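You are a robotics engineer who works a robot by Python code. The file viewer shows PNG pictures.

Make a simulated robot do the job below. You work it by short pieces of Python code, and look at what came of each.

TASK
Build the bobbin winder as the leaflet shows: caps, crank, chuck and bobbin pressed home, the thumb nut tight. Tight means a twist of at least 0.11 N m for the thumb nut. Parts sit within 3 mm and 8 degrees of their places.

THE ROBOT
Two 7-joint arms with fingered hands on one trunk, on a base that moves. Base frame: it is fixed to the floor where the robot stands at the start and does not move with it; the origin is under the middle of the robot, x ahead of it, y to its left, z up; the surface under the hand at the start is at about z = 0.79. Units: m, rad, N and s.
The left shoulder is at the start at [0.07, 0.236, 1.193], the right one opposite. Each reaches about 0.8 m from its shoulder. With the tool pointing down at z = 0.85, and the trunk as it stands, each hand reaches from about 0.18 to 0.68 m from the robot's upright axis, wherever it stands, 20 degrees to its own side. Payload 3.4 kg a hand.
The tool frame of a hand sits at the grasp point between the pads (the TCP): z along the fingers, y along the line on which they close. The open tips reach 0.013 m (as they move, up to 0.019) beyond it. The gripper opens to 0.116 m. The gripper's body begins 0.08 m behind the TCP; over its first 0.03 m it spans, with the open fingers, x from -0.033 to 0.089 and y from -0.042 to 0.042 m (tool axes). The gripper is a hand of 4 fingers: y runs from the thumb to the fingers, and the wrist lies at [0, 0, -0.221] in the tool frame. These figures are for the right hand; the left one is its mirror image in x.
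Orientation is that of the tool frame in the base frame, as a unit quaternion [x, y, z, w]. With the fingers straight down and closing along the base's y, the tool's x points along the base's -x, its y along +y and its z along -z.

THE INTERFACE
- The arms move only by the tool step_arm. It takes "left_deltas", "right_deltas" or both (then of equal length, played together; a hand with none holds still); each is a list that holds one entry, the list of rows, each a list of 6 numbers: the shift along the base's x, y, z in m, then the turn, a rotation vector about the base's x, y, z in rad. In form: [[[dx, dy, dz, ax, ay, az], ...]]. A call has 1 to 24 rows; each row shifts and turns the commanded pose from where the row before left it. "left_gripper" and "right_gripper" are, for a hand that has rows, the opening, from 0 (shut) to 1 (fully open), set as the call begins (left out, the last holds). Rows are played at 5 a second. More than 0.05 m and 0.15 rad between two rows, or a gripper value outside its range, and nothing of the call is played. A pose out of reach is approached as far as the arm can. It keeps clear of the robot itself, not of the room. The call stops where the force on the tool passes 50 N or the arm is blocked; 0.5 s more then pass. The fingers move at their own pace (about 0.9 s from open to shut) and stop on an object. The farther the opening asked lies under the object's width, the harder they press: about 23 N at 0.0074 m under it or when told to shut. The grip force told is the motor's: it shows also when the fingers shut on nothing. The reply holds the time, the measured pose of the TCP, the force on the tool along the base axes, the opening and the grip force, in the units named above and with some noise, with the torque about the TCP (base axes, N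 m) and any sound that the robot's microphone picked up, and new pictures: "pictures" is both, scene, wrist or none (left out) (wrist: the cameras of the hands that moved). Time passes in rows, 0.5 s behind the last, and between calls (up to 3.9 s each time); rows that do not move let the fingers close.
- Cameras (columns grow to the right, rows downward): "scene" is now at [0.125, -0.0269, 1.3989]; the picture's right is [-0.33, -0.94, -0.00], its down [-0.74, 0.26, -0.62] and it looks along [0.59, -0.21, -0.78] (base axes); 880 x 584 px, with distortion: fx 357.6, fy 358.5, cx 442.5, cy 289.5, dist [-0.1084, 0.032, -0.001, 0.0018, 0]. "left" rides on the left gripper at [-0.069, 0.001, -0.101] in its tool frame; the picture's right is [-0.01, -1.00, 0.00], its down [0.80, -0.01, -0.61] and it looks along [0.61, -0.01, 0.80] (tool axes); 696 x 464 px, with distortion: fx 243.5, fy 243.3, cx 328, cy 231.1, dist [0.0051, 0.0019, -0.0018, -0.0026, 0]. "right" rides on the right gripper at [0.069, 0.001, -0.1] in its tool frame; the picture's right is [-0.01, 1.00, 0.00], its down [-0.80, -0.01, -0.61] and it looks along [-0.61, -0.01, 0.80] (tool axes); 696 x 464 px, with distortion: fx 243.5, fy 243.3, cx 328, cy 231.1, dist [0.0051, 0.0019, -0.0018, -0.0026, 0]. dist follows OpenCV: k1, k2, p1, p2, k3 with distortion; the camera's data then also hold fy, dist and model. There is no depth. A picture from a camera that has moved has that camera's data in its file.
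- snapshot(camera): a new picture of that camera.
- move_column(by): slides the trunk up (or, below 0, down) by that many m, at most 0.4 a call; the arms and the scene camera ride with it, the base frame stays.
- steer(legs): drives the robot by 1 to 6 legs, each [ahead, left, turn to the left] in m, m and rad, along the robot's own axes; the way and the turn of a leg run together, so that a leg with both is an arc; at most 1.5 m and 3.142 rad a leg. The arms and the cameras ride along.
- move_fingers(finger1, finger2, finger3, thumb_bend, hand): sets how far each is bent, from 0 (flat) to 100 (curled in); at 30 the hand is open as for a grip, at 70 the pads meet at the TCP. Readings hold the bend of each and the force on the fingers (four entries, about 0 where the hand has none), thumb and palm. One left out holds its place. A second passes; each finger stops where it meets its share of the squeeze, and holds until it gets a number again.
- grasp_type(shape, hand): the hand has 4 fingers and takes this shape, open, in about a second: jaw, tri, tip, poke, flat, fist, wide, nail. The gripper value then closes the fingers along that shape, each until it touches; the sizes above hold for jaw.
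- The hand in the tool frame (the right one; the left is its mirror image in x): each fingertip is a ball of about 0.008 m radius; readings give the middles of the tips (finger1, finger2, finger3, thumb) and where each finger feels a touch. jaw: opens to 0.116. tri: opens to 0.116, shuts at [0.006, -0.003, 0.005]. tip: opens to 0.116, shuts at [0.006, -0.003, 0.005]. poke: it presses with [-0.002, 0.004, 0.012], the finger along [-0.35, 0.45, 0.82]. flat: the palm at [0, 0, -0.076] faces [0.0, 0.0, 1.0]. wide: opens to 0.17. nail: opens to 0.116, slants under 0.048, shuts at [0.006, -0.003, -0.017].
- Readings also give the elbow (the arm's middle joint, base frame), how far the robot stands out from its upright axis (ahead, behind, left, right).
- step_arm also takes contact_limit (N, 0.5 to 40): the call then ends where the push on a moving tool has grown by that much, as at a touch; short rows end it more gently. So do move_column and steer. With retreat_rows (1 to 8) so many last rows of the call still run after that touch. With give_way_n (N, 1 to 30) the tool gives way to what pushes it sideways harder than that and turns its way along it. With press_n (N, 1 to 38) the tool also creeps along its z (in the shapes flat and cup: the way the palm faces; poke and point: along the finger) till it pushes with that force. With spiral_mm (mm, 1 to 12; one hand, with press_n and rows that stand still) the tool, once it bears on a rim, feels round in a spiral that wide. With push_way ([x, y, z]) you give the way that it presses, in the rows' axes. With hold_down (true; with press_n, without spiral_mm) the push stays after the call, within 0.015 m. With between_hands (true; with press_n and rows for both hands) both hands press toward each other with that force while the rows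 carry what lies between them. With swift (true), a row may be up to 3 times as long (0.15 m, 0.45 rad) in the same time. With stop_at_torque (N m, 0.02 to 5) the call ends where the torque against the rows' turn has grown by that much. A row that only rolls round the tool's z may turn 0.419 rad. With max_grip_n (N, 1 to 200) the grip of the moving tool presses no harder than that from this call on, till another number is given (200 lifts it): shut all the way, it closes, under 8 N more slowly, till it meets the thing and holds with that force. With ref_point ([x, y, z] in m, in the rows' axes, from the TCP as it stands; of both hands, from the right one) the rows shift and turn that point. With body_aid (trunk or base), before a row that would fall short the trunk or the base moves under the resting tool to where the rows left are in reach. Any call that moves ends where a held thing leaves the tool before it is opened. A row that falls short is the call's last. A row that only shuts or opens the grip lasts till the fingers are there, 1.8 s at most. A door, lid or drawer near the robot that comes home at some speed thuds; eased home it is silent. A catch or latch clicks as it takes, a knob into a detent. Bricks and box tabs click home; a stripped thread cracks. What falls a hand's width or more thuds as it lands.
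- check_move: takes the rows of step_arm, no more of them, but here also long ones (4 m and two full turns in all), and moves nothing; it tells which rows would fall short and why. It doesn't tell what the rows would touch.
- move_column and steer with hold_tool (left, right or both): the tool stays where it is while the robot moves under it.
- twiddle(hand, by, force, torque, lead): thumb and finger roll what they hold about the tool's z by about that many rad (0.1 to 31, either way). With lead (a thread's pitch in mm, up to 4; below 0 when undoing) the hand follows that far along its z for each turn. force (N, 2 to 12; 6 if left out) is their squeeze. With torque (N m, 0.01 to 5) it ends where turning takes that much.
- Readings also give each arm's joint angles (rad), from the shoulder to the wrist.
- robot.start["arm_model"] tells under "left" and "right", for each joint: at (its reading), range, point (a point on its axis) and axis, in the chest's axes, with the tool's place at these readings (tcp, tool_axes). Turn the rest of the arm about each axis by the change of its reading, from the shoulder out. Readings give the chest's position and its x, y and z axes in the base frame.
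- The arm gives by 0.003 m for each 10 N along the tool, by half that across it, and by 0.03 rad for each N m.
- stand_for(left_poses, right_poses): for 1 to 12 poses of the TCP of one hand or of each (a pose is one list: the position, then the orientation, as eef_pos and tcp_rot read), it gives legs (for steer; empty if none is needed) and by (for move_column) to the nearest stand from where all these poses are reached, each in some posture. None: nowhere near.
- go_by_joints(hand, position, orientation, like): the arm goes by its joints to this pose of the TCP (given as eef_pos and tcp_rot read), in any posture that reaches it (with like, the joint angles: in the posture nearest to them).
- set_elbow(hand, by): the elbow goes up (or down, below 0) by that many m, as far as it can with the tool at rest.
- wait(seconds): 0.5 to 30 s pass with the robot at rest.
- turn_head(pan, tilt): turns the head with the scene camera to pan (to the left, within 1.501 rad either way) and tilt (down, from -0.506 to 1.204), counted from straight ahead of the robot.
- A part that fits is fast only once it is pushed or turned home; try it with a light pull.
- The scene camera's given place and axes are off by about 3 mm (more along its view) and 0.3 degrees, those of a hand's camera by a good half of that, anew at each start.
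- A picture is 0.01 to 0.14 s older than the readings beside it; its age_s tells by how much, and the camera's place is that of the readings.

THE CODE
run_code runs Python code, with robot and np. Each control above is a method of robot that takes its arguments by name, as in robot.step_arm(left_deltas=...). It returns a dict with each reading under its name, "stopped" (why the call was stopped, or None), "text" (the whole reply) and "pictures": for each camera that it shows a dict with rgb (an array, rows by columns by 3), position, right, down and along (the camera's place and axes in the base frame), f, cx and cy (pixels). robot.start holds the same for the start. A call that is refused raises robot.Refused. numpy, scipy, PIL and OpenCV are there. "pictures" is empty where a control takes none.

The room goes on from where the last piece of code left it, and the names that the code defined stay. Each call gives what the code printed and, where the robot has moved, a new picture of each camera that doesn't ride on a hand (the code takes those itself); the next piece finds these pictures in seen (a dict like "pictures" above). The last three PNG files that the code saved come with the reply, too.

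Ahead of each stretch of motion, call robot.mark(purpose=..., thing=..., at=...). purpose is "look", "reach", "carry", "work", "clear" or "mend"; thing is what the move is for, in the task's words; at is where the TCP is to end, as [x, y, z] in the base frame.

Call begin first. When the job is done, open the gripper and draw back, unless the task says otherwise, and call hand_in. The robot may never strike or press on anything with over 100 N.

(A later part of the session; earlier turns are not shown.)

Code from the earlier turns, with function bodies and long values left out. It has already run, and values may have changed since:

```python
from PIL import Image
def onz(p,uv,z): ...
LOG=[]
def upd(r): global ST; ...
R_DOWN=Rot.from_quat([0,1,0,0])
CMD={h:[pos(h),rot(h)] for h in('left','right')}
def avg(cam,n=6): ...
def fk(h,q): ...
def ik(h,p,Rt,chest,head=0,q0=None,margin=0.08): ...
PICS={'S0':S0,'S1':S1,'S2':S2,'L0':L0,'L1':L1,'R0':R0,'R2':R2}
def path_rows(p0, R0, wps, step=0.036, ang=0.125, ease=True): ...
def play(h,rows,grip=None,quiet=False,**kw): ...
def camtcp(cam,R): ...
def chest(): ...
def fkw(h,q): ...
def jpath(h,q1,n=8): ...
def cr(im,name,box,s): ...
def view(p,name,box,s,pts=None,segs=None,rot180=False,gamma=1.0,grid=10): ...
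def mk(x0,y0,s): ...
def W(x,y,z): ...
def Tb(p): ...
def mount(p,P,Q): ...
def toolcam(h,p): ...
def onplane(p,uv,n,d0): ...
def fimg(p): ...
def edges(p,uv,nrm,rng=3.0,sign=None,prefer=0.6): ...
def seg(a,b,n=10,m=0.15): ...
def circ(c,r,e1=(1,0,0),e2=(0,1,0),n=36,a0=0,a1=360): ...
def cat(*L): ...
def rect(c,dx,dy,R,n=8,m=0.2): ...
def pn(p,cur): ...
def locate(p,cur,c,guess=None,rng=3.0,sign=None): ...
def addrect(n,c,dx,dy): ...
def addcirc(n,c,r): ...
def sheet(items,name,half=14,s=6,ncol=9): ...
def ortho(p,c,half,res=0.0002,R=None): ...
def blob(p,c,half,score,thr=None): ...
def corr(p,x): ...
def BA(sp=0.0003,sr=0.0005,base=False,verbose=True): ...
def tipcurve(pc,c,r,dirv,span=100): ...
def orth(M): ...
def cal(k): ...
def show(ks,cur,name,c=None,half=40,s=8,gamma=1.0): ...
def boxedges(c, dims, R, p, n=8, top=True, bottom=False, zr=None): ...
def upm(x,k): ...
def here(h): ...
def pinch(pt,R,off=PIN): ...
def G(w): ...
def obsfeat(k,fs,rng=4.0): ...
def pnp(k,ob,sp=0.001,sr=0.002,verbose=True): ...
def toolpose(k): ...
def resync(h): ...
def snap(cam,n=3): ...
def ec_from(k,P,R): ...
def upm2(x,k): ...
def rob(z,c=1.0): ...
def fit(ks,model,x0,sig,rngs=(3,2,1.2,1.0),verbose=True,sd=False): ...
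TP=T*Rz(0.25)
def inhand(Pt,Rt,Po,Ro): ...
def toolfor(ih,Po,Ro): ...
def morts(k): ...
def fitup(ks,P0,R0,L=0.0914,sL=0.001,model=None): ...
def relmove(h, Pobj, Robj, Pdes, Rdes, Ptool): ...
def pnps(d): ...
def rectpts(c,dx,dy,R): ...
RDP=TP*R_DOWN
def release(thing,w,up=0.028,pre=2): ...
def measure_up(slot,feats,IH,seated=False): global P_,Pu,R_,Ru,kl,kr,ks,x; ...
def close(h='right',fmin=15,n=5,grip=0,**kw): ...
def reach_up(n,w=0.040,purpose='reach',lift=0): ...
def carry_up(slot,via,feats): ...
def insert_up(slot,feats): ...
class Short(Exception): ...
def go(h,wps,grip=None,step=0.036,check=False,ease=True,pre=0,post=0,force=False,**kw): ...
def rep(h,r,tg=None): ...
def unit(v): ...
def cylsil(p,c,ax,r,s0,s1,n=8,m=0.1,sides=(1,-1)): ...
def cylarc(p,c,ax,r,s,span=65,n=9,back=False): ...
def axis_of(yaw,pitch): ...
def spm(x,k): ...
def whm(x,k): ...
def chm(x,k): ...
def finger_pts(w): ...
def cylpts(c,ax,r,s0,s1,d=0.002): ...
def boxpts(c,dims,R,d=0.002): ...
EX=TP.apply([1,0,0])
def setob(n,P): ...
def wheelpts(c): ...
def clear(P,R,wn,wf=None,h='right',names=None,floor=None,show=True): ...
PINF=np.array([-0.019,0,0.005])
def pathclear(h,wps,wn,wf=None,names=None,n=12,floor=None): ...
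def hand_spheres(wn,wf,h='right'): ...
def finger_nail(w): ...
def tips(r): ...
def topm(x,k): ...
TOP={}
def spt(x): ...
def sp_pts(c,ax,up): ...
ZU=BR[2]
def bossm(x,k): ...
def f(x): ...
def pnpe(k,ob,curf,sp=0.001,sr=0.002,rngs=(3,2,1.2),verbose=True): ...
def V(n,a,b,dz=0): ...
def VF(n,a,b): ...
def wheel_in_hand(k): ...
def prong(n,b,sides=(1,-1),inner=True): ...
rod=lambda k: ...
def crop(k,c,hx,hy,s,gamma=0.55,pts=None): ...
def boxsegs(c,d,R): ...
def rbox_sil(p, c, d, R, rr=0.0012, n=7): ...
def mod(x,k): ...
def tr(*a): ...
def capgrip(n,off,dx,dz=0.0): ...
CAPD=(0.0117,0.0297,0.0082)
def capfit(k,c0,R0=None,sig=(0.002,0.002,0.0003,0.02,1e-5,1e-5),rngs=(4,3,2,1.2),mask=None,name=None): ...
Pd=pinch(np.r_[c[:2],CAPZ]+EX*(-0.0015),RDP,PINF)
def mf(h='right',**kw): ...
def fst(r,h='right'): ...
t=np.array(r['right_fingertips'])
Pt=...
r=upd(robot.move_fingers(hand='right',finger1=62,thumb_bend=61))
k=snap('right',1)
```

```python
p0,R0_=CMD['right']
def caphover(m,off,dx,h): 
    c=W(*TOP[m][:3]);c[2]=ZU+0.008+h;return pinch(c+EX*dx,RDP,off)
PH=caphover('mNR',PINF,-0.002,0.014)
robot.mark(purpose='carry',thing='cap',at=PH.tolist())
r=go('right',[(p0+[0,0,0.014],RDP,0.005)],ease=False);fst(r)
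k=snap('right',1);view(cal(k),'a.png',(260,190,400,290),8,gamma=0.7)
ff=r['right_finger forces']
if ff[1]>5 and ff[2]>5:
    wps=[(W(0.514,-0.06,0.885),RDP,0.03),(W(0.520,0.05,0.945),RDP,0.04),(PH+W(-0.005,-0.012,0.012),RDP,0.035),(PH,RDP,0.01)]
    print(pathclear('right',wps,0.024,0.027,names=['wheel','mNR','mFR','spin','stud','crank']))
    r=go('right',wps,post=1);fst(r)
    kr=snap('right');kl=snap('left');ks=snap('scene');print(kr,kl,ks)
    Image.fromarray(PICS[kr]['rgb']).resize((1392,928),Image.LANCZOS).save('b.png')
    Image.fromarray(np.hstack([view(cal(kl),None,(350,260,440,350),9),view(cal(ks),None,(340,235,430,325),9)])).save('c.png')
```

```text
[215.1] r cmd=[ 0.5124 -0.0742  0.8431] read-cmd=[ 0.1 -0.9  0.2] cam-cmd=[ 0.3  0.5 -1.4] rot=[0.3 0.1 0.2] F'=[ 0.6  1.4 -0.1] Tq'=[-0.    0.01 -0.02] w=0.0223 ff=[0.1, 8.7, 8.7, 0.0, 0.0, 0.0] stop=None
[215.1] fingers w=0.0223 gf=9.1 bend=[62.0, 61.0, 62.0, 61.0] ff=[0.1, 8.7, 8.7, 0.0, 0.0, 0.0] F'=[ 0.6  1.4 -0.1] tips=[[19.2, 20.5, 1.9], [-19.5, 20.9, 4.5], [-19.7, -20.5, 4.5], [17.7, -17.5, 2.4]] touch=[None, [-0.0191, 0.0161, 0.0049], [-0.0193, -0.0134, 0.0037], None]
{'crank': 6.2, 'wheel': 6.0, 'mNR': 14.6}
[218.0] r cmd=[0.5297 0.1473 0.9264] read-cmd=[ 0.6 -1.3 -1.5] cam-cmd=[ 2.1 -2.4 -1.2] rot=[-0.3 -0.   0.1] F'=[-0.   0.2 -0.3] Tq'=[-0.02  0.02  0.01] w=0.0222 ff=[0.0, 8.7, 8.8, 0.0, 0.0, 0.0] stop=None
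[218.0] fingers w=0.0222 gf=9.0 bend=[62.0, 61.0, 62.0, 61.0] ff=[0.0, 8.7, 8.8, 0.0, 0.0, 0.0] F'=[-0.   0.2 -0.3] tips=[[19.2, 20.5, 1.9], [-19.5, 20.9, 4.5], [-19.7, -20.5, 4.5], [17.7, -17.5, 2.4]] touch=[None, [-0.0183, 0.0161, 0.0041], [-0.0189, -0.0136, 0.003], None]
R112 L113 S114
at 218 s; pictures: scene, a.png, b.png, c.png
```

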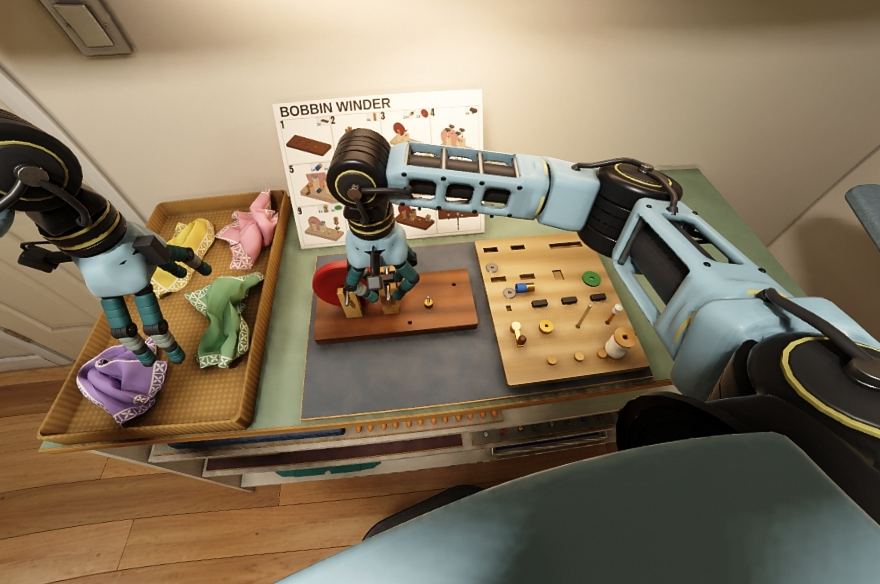

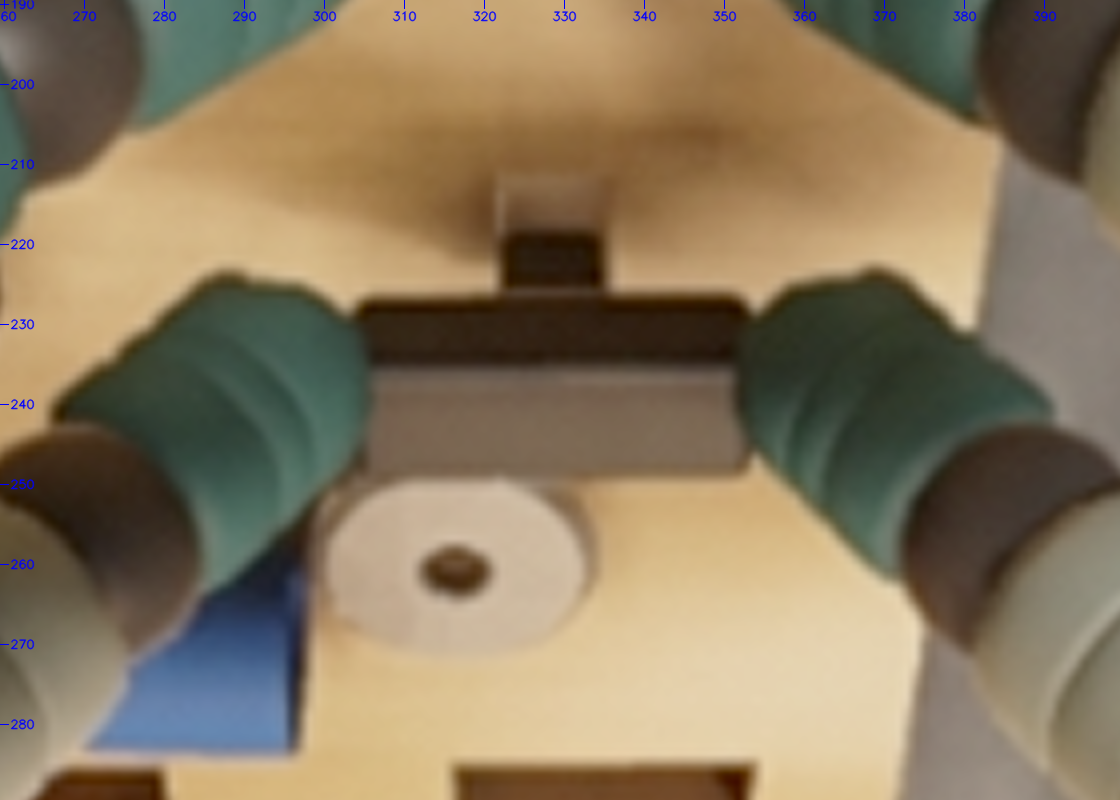

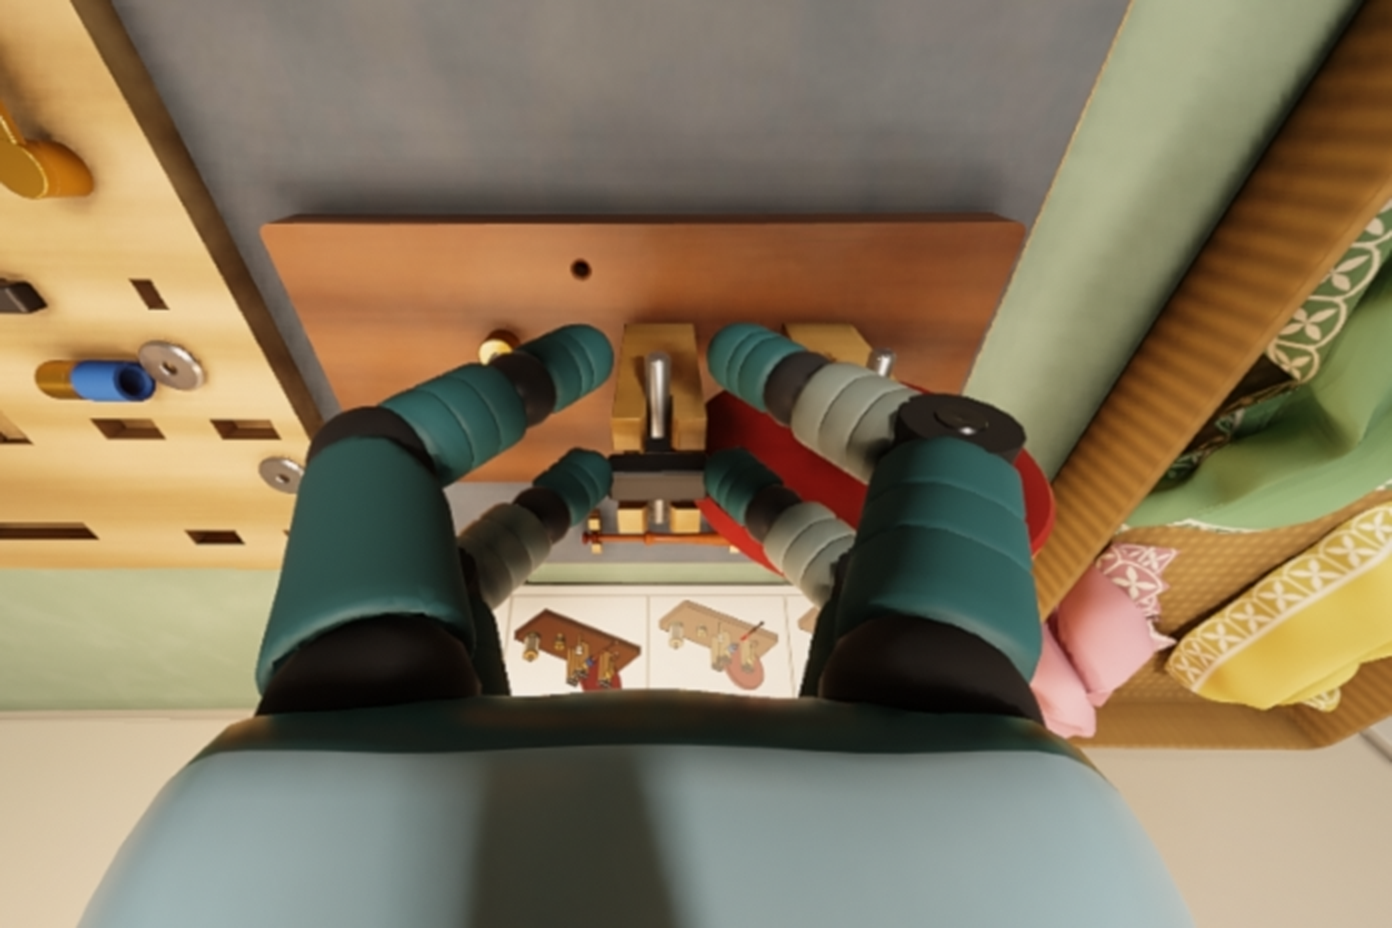

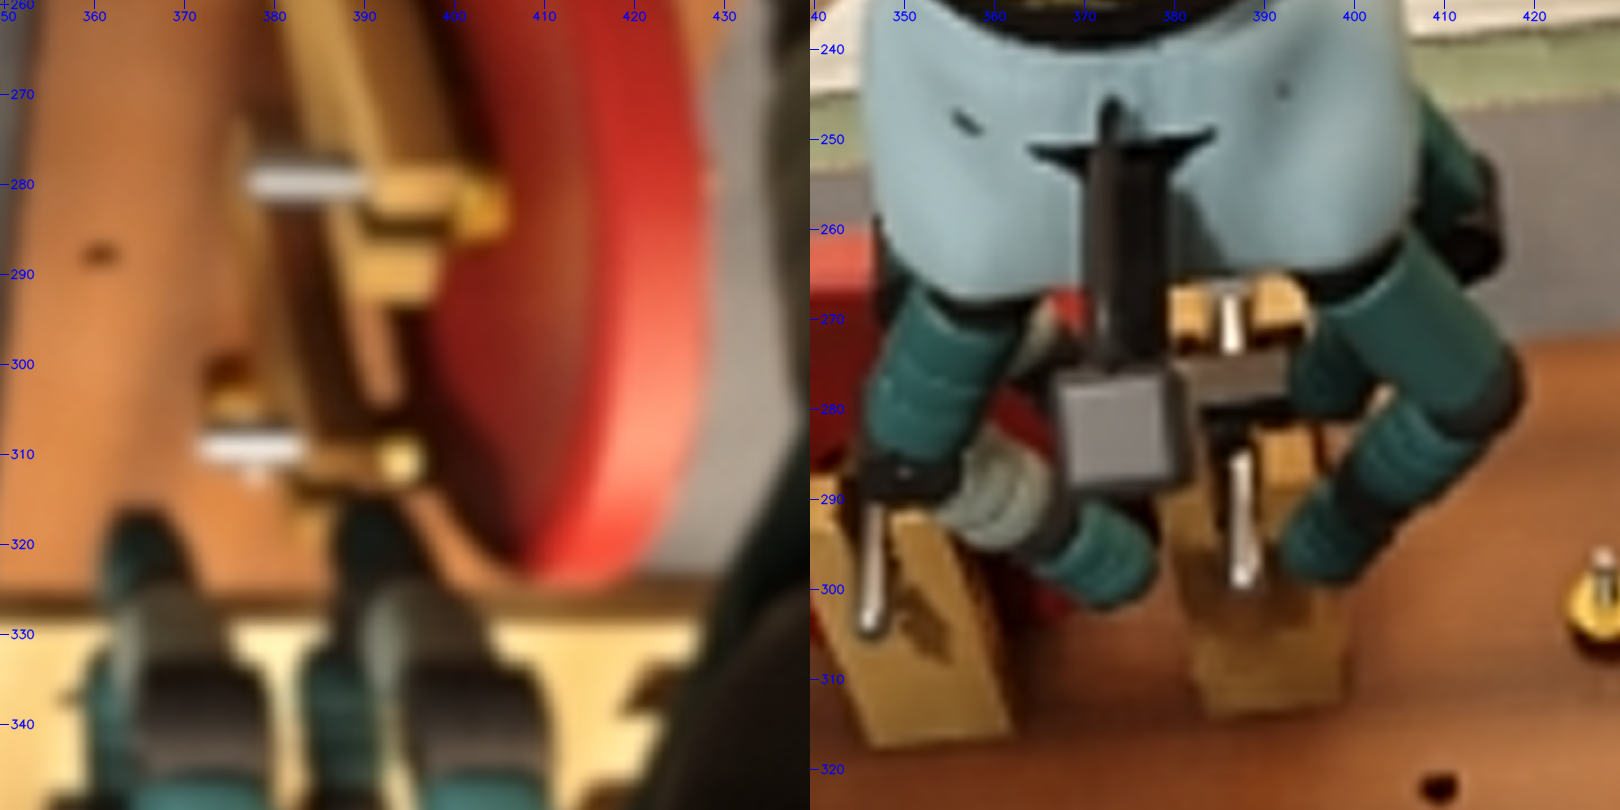

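```python
def capin(k,ih0,name=None):
    Pt,Rt=toolpose(k);c0=Pt+Rt.apply(ih0)
    c,Rc=capfit(k,c0,R0=Rt*R_DOWN.inv(),sig=(0.002,0.002,0.0003,0.03,1e-5,0.03),mask=lambda q:np.abs(q[:,1])<0.012,name=None,rngs=(3,2,1.2))
    return Rt.inv().apply(c-Pt),c,Rc
def capsegs(c,R): return boxsegs(c,CAPD,R)+boxsegs(c+R.apply([0,0,-0.004-0.003]),(0.012,0.0087,0.006),R)
def upsegs(n,c=None):
    c=W(*TOP[n][:3]) if c is None else c
    return [np.array([c+TP.apply([a*0.006,b*y,0]) for a,y in((1,0.015),(-1,0.015),(-1,0.0056),(1,0.0056),(1,0.015))]) for b in(1,-1)]
k='R112'
ob=obsfeat(k,['hG','washer','washer2','tNL','tNR','tFL']);ob={n:u for n,u in ob.items() if n in('hG','washer','tNL')}
pnp(k,ob)
Pt,Rt=toolpose(k);print('tool',Tb(Pt))
ih,c,Rc=capin(k,np.array([-0.0215,0.0,0.0088]));print('ih',ih*1000,'cap',Tb(c),np.degrees((TP.inv()*Rc).as_rotvec()))
view(cal(k),'a.png',(280,150,380,280),9,gamma=0.6,segs=capsegs(c,Rc)+upsegs('mNR')+upsegs('mFR'))
view(cal(k),'b.png',(280,150,380,280),9,gamma=0.6);None
```

```text
R112 pnp shift T-frame mm [-0.87  1.28  1.13] deg [-0.05 -0.    0.07] {'hG': [0.3, -0.3], 'washer': [-0.1, 0.5], 'tNL': [-0.0, -0.0]}
tool [0.5309 0.1462 0.9264]
med res px 0.13 n 15 sd 
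ih [-21.9172   0.0045   8.7668] cap [0.5529 0.1463 0.9176] [-0.0942 -0.0145 -0.1596]
at 218 s; pictures: a.png, b.png
```

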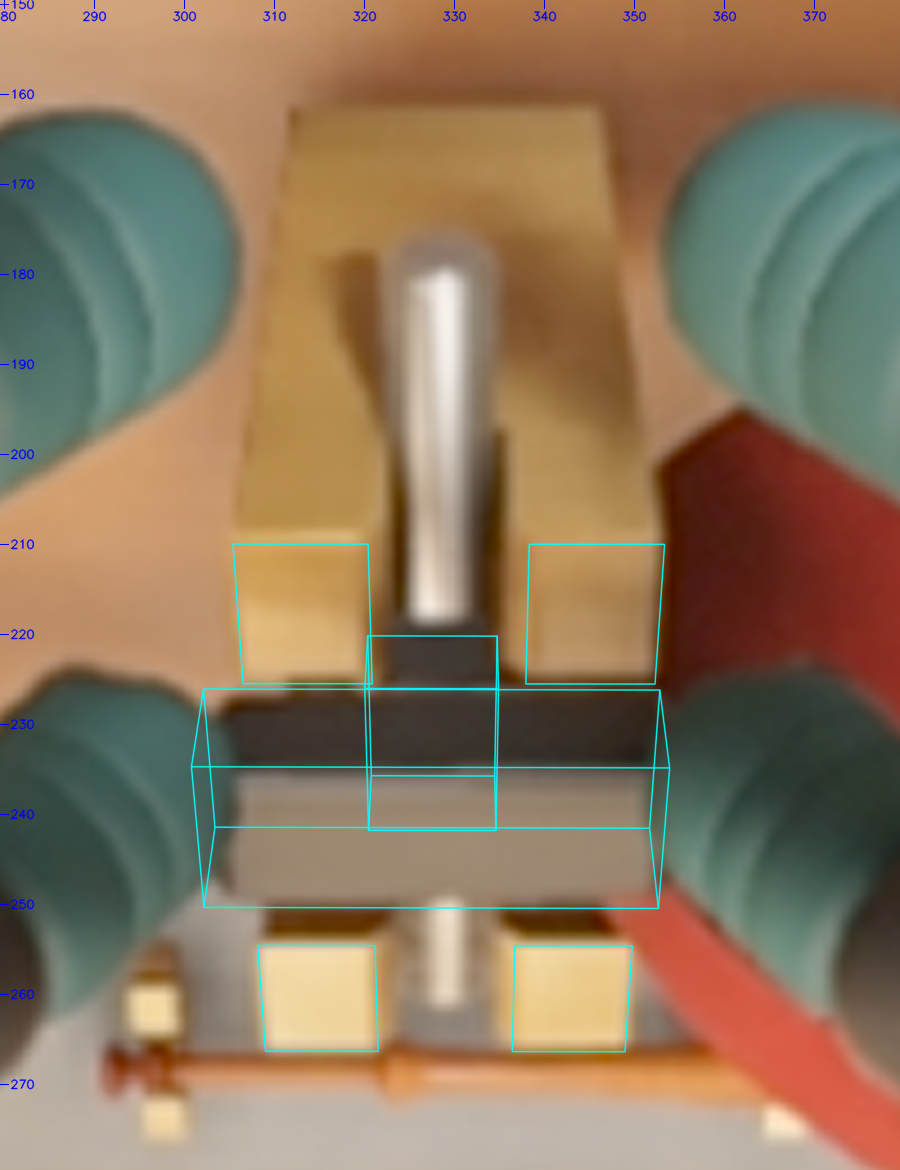

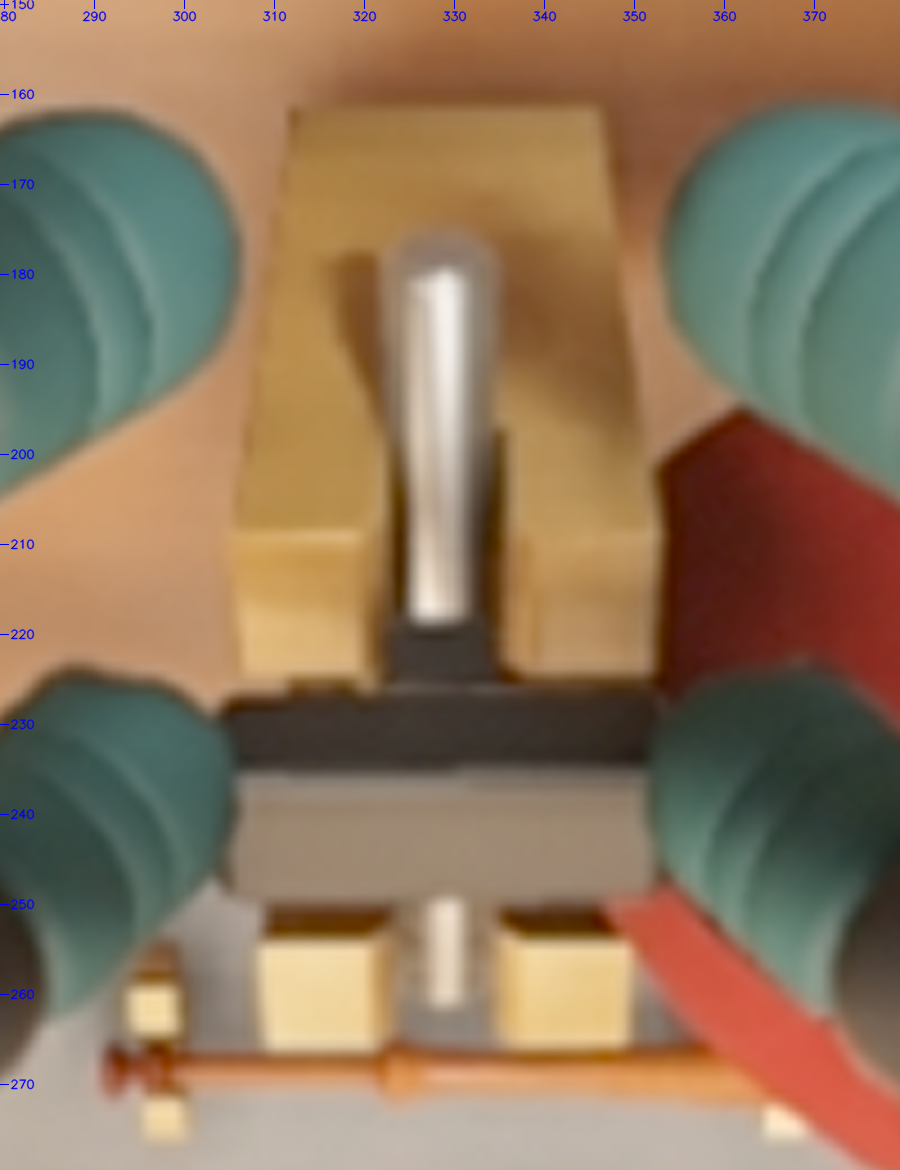

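```python
p0,R0_=CMD['right']
d=W(-0.0026,0.0004,0)
Pe=p0+d+[0,0,-0.016]
robot.mark(purpose='carry',thing='cap',at=Pe.tolist())
r=go('right',[(p0+d+[0,0,-0.004],RDP,0.004),(Pe,RDP,0.002)],ease=False,contact_limit=5);fst(r)
k=snap('right',2);kl=snap('left',2)
pnp(k,{n:u for n,u in obsfeat(k,['hG','washer','tNL']).items()})
Pt,Rt=toolpose(k);print('tool',Tb(Pt))
ih,c,Rc=capin(k,np.array([-0.0219,0.0007,0.0088]));print('ih',ih*1000,'cap',Tb(c),np.degrees((TP.inv()*Rc).as_rotvec()))
Image.fromarray(np.hstack([view(cal(k),None,(280,180,380,280),9,gamma=0.6),view(cal(kl),None,(350,260,450,360),9)])).save('a.png')
```

```text
[220.7] r cmd=[0.5271 0.1477 0.9104] read-cmd=[-0.6  0.   2.6] cam-cmd=[-0.4  0.1  3.1] rot=[-0.1 -0.3  0.1] F'=[ 0.1 -1.2  2.8] Tq'=[-0.02 -0.03 -0.01] w=0.0222 ff=[0.1, 9.3, 9.8, 0.0, 0.1, 0.0] stop=stopped in row 9 (right hand): the force on the tool changed by as muc heard: snap
[220.7] fingers w=0.0222 gf=9.3 bend=[62.0, 61.0, 62.0, 61.0] ff=[0.1, 9.3, 9.8, 0.0, 0.1, 0.0] F'=[ 0.1 -1.2  2.8] tips=[[19.2, 20.5, 1.9], [-19.5, 20.9, 4.5], [-19.7, -20.5, 4.5], [17.7, -17.5, 2.4]] touch=[None, [-0.019, 0.0155, 0.004], [-0.0197, -0.0147, 0.0048], None]
R115 pnp shift T-frame mm [-0.26  0.3   0.73] deg [-0.06 -0.01  0.06] {'hG': [0.1, -0.2], 'washer': [-0.1, 0.4], 'tNL': [0.0, -0.1]}
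tool [0.5265 0.1481 0.9143]
med res px 0.15 n 14 sd 
ih [-22.4826   0.7068   8.7719] cap [0.549  0.1489 0.9056] [-0.3995 -0.2732  0.4403]
at 221 s; pictures: scene, a.png
```

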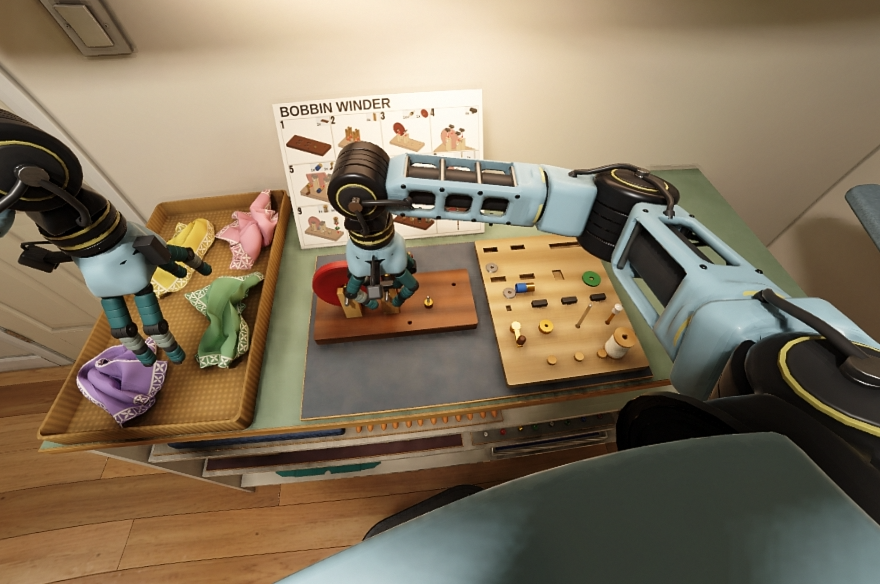

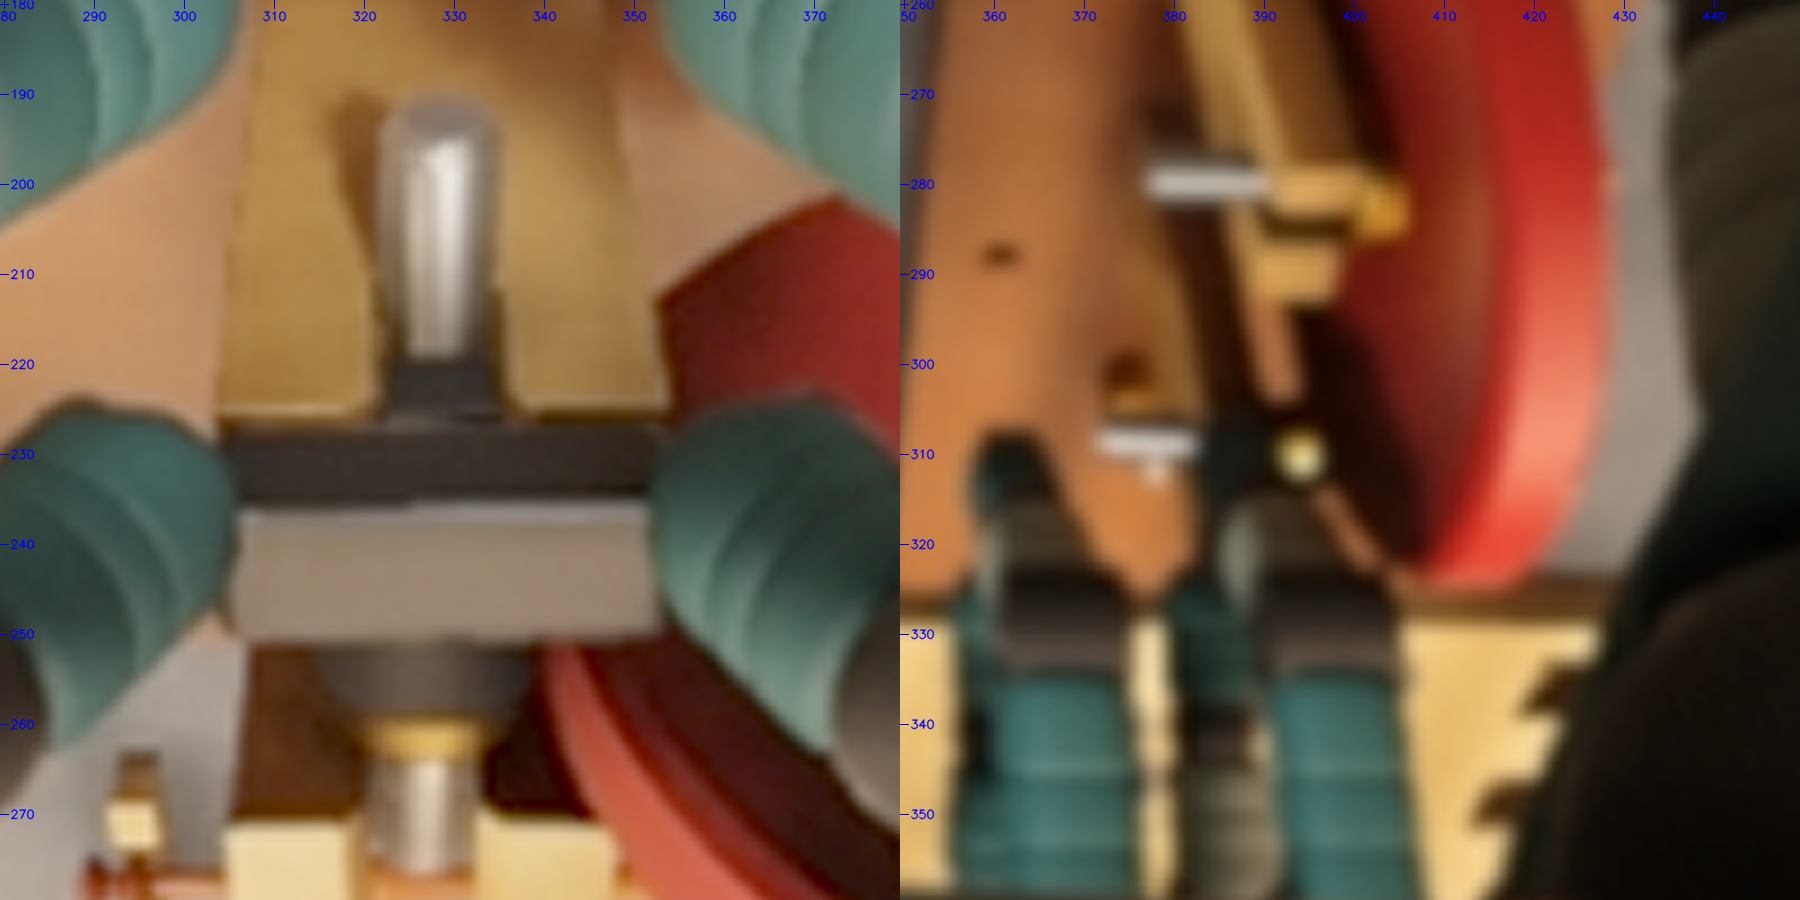

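```python
p0,R0_=CMD['right']
Pe=p0+W(0.0005,-0.0004,-0.004)
robot.mark(purpose='work',thing='cap',at=Pe.tolist())
r=go('right',[(Pe,RDP,0.001)],ease=False,contact_limit=7,post=1);fst(r)
k=snap('right',2)
pnp(k,{n:u for n,u in obsfeat(k,['hG','washer','tNL']).items()})
Pt,Rt=toolpose(k);print('tool',Tb(Pt))
Image.fromarray(np.hstack([view(cal('R115'),None,(290,200,370,280),11,gamma=0.6),view(cal(k),None,(290,200,370,280),11,gamma=0.6)])).save('a.png')
```

```text
[222.2] r cmd=[0.5271 0.1474 0.9093] read-cmd=[1.2 0.1 2.2] cam-cmd=[1.9 0.4 3.5] rot=[-0.1 -0.4  0.2] F'=[ 0.1 -1.6  8.3] Tq'=[ 0.02 -0.16  0.01] w=0.0222 ff=[0.0, 9.6, 10.9, 0.0, 0.0, 0.1] stop=None
[222.2] fingers w=0.0222 gf=10.0 bend=[62.0, 61.0, 62.0, 61.0] ff=[0.0, 9.6, 10.9, 0.0, 0.0, 0.1] F'=[ 0.1 -1.6  8.3] tips=[[19.2, 20.5, 1.9], [-19.5, 20.9, 4.5], [-19.7, -20.5, 4.5], [17.7, -17.5, 2.4]] touch=[None, [-0.0198, 0.0161, 0.0036], [-0.0197, -0.0133, 0.004], None]
R117 pnp shift T-frame mm [-1.39 -0.25  0.16] deg [-0.06  0.05  0.02] {'hG': [0.0, -0.3], 'washer': [-0.0, 0.4], 'tNL': [-0.1, -0.2]}
tool [0.5276 0.1475 0.9129]
at 222 s; pictures: scene, a.png
```

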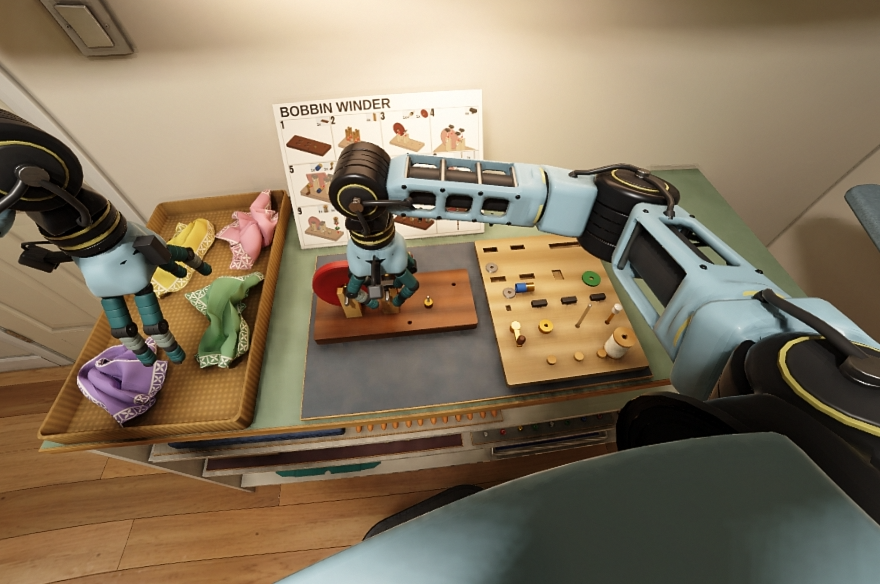

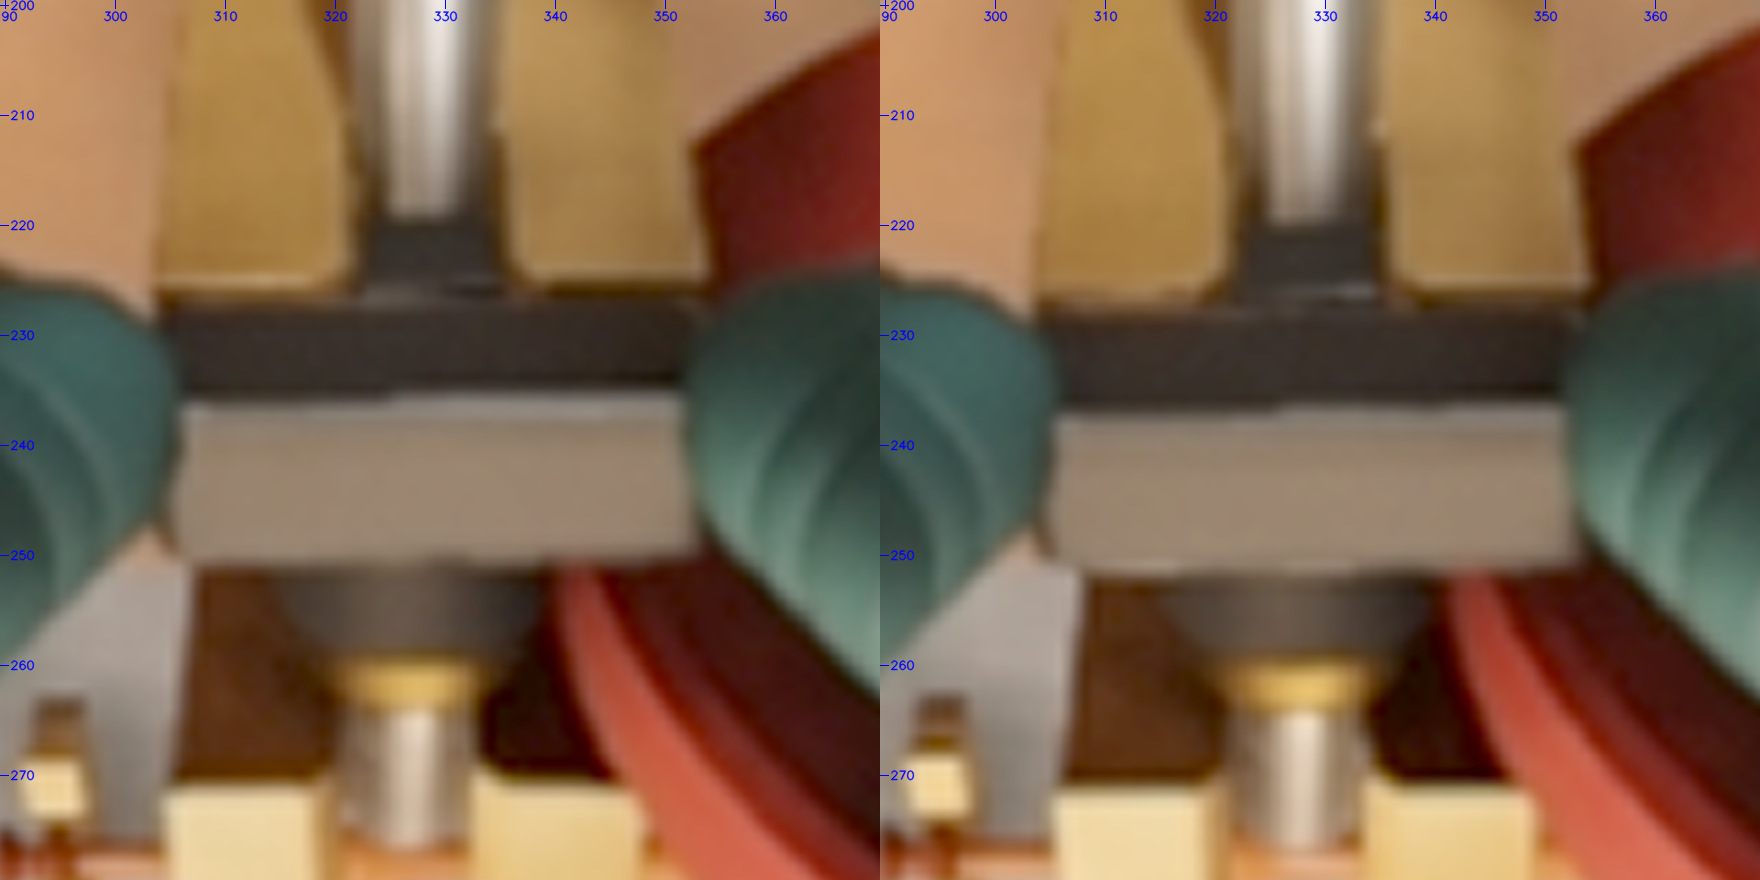

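```python
print('upright edge',Tb(onz(cal(k),(312,225.4),ZU)),Tb(onz(cal(k),(346,225.4),ZU)),'cap rear top edge',Tb(onz(cal(k),(328,251.7),ZU+0.008)))
p0,R0_=CMD['right']
Pu=p0+W(0.001,0,0.0155)
robot.mark(purpose='work',thing='cap',at=(p0+W(0.001,0,0.008)).tolist())
r=go('right',[(p0+[0,0,0.003],RDP,0.002),(Pu,RDP,0.007)],grip=G(0.038),ease=False,pre=1);fst(r)
k0=snap('right',2)
r=go('right',[],grip=G(0.004),pre=2);fst(r)
r=go('right',[(Pu-[0,0,0.016],RDP,0.002)],ease=False,contact_limit=18);fst(r)
k=snap('right',2)
for kk in(k0,k):
    pnp(kk,{n:u for n,u in obsfeat(kk,['hG','washer','tNL']).items()});print('tool',Tb(toolpose(kk)[0]))
Image.fromarray(np.hstack([view(cal(k0),None,(290,190,370,270),11,gamma=0.6),view(cal(k),None,(290,190,370,270),11,gamma=0.6)])).save('a.png')
```

```text
upright edge [0.5437 0.1386 0.8994] [0.5436 0.1585 0.8994] cap rear top edge [0.5573 0.148  0.9074]
[225.0] r cmd=[0.5281 0.1474 0.9248] read-cmd=[ 0.3 -1.1 -0.8] cam-cmd=[ 0.5 -1.8 -0.2] rot=[0.  0.2 0.1] F'=[0.3 0.  0.5] Tq'=[-0.02 -0.02  0.01] w=0.0385 ff=[0.1, 0.0, 0.1, 0.0, 0.0, 0.0] stop=None
[225.0] tip w=0.0385 gf=0.0 bend=[57.0, 57.0, 57.0, 56.0] ff=[0.1, 0.0, 0.1, 0.0, 0.0, 0.0] F'=[0.3 0.  0.5] tips=[[18.6, 26.4, 4.0], [-19.1, 26.9, 4.6], [-19.2, -26.8, 5.2], [18.4, -27.3, 4.4]] touch=None
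[230.9] r cmd=[0.5281 0.1474 0.9248] read-cmd=[ 0.2 -1.  -0.5] cam-cmd=[ 0.5 -1.7  0. ] rot=[0.  0.2 0.2] F'=[-0.2  0.2  0.6] Tq'=[ 0.   -0.02  0.02] w=0.009 ff=[0.0, 14.8, 14.5, 0.1, 0.0, 0.1] stop=None
[230.9] tip w=0.009 gf=15.2 bend=[73.0, 65.0, 66.0, 68.0] ff=[0.0, 14.8, 14.5, 0.1, 0.0, 0.1] F'=[-0.2  0.2  0.6] tips=[[19.0, 2.8, 0.9], [-19.6, 15.1, 5.5], [-19.4, -13.1, 4.9], [18.1, -7.2, 2.2]] touch=[None, [-0.0195, 0.0159, 0.0142], [-0.0198, -0.0145, 0.0143], None]
[232.8] r cmd=[0.5281 0.1474 0.9088] read-cmd=[ 3.4 -1.5 13. ] cam-cmd=[ 0.9 -1.  15.3] rot=[ 0.  -0.3  0.1] F'=[-0.3 -1.1  2.9] Tq'=[-0.04 -0.06 -0.01] w=0.009 ff=[0.1, 14.6, 21.3, 0.1, 0.1, 0.0] stop=stopped in row 7 (right hand): the force on the tool changed by as muc
[232.8] tip w=0.009 gf=15.9 bend=[73.0, 66.0, 67.0, 68.0] ff=[0.1, 14.6, 21.3, 0.1, 0.1, 0.0] F'=[-0.3 -1.1  2.9] tips=[[19.0, 2.8, 0.9], [-18.7, 14.0, 4.4], [-18.7, -12.8, 5.0], [18.1, -7.2, 2.2]] touch=[None, [-0.0195, 0.0165, 0.0137], [-0.0184, -0.0134, 0.0125], None]
R118 pnp shift T-frame mm [-0.65  0.25  0.5 ] deg [-0.05  0.01  0.06] {'hG': [0.1, -0.2], 'washer': [-0.0, 0.3], 'tNL': [-0.0, -0.1]}
tool [0.528  0.1459 0.925 ]
R119 pnp shift T-frame mm [ 0.22 -0.45 -0.17] deg [-0.02  0.    0.03] {'hG': [-0.1, -0.0], 'washer': [-0.0, 0.3], 'tNL': [0.0, -0.2]}
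tool [0.5292 0.146  0.9239]
at 233 s; pictures: scene, a.png
```

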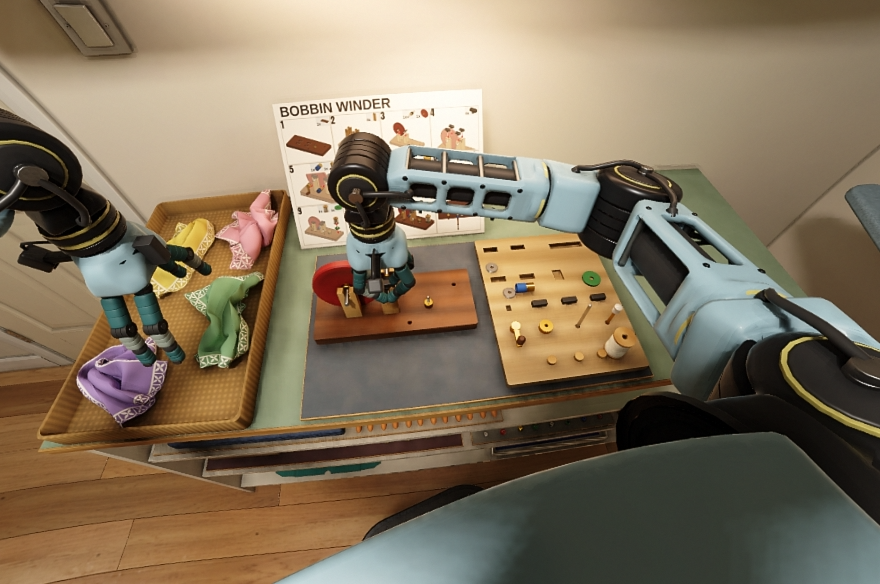

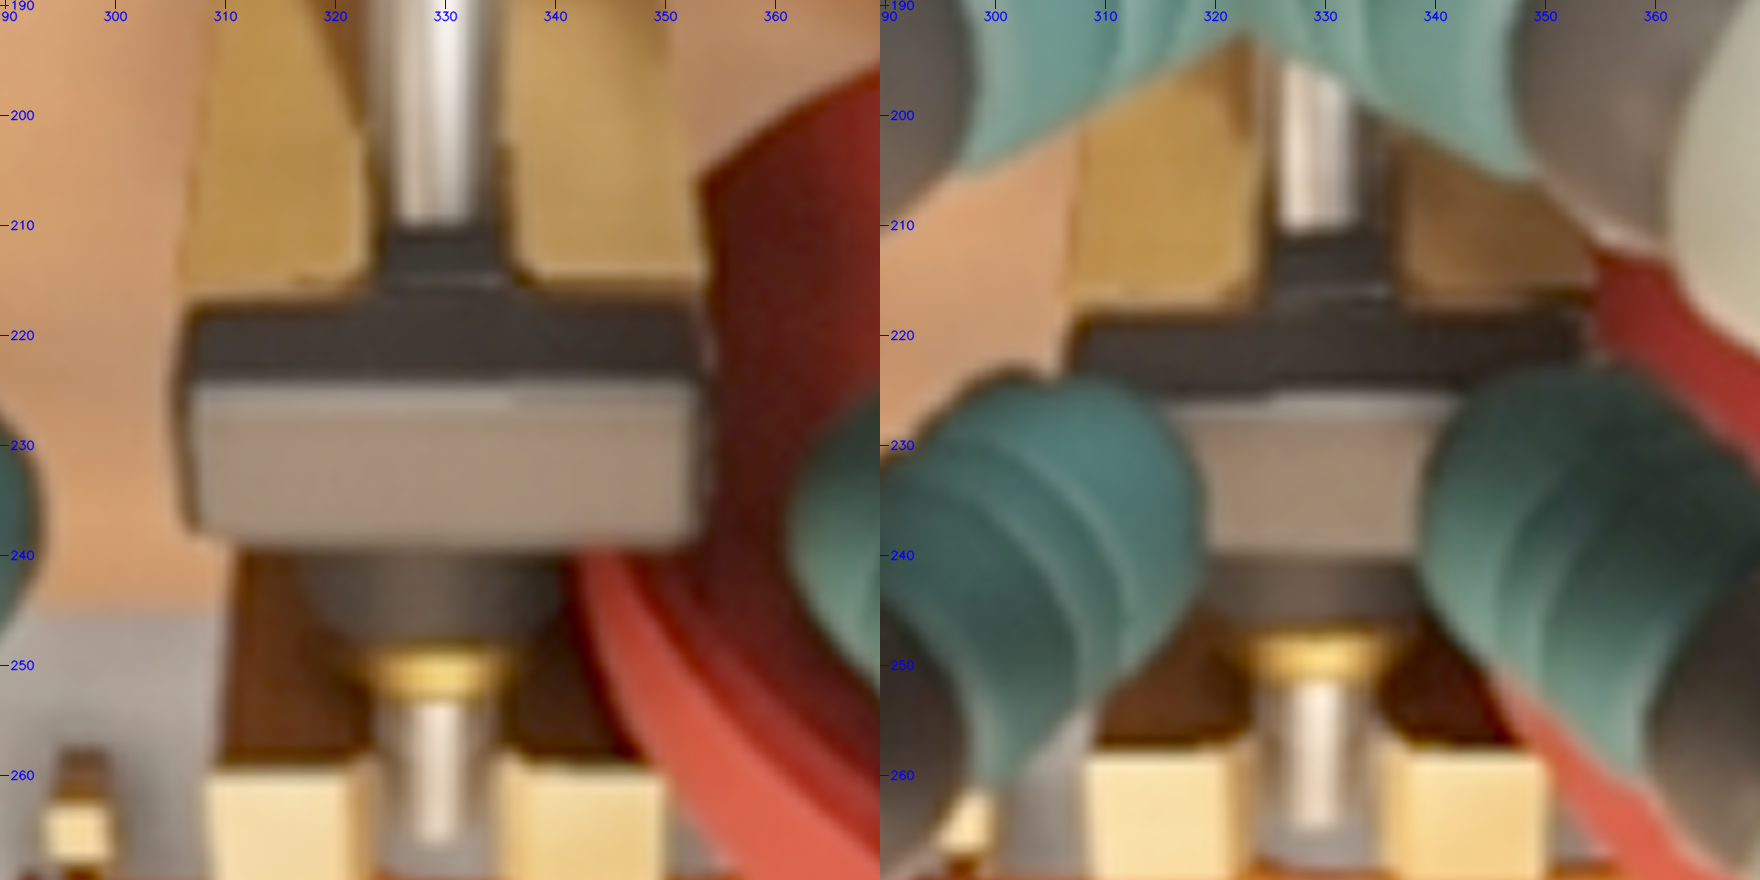

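```python
p0,R0_=CMD['right'];print(Tb(p0))
robot.mark(purpose='work',thing='cap',at=(p0+[0,0,0.003]).tolist())
r=go('right',[(p0+[0,0,0.0035],RDP,0.0012)],ease=False,contact_limit=5,post=2);fst(r);print(r.get('right_mean force'))
k2=snap('right',2)
pnp(k2,{n:u for n,u in obsfeat(k2,['hG','washer','tNL']).items()});print('tool',Tb(toolpose(k2)[0]))
Image.fromarray(np.hstack([view(cal(k),None,(290,150,370,270),9,gamma=0.6),view(cal(k2),None,(290,150,370,270),9,gamma=0.6)])).save('a.png')
```

```text
[0.5303 0.1461 0.9229]
[234.2] r cmd=[0.5303 0.1461 0.9264] read-cmd=[-2.1 -0.1 -0.8] cam-cmd=[-0.5 -0.9 -1.1] rot=[-0.   0.4 -0. ] F'=[ 0.1  0.2 -0.2] Tq'=[ 0.03  0.   -0.01] w=0.009 ff=[0.0, 14.3, 17.9, 0.0, 0.0, 0.0] stop=None
[234.2] tip w=0.009 gf=15.5 bend=[73.0, 66.0, 67.0, 68.0] ff=[0.0, 14.3, 17.9, 0.0, 0.0, 0.0] F'=[ 0.1  0.2 -0.2] tips=[[19.0, 2.8, 0.9], [-18.7, 14.0, 4.4], [-18.7, -12.8, 5.0], [18.1, -7.2, 2.2]] touch=[None, [-0.0198, 0.0164, 0.0136], [-0.0197, -0.013, 0.0126], None]
[0.17, 0.08, -0.29]
R120 pnp shift T-frame mm [-0.16  0.39  0.75] deg [-0.04 -0.01  0.03] {'hG': [0.1, -0.1], 'washer': [-0.1, 0.3], 'tNL': [-0.0, -0.1]}
tool [0.5297 0.1455 0.9261]
at 234 s; pictures: scene, a.png
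```

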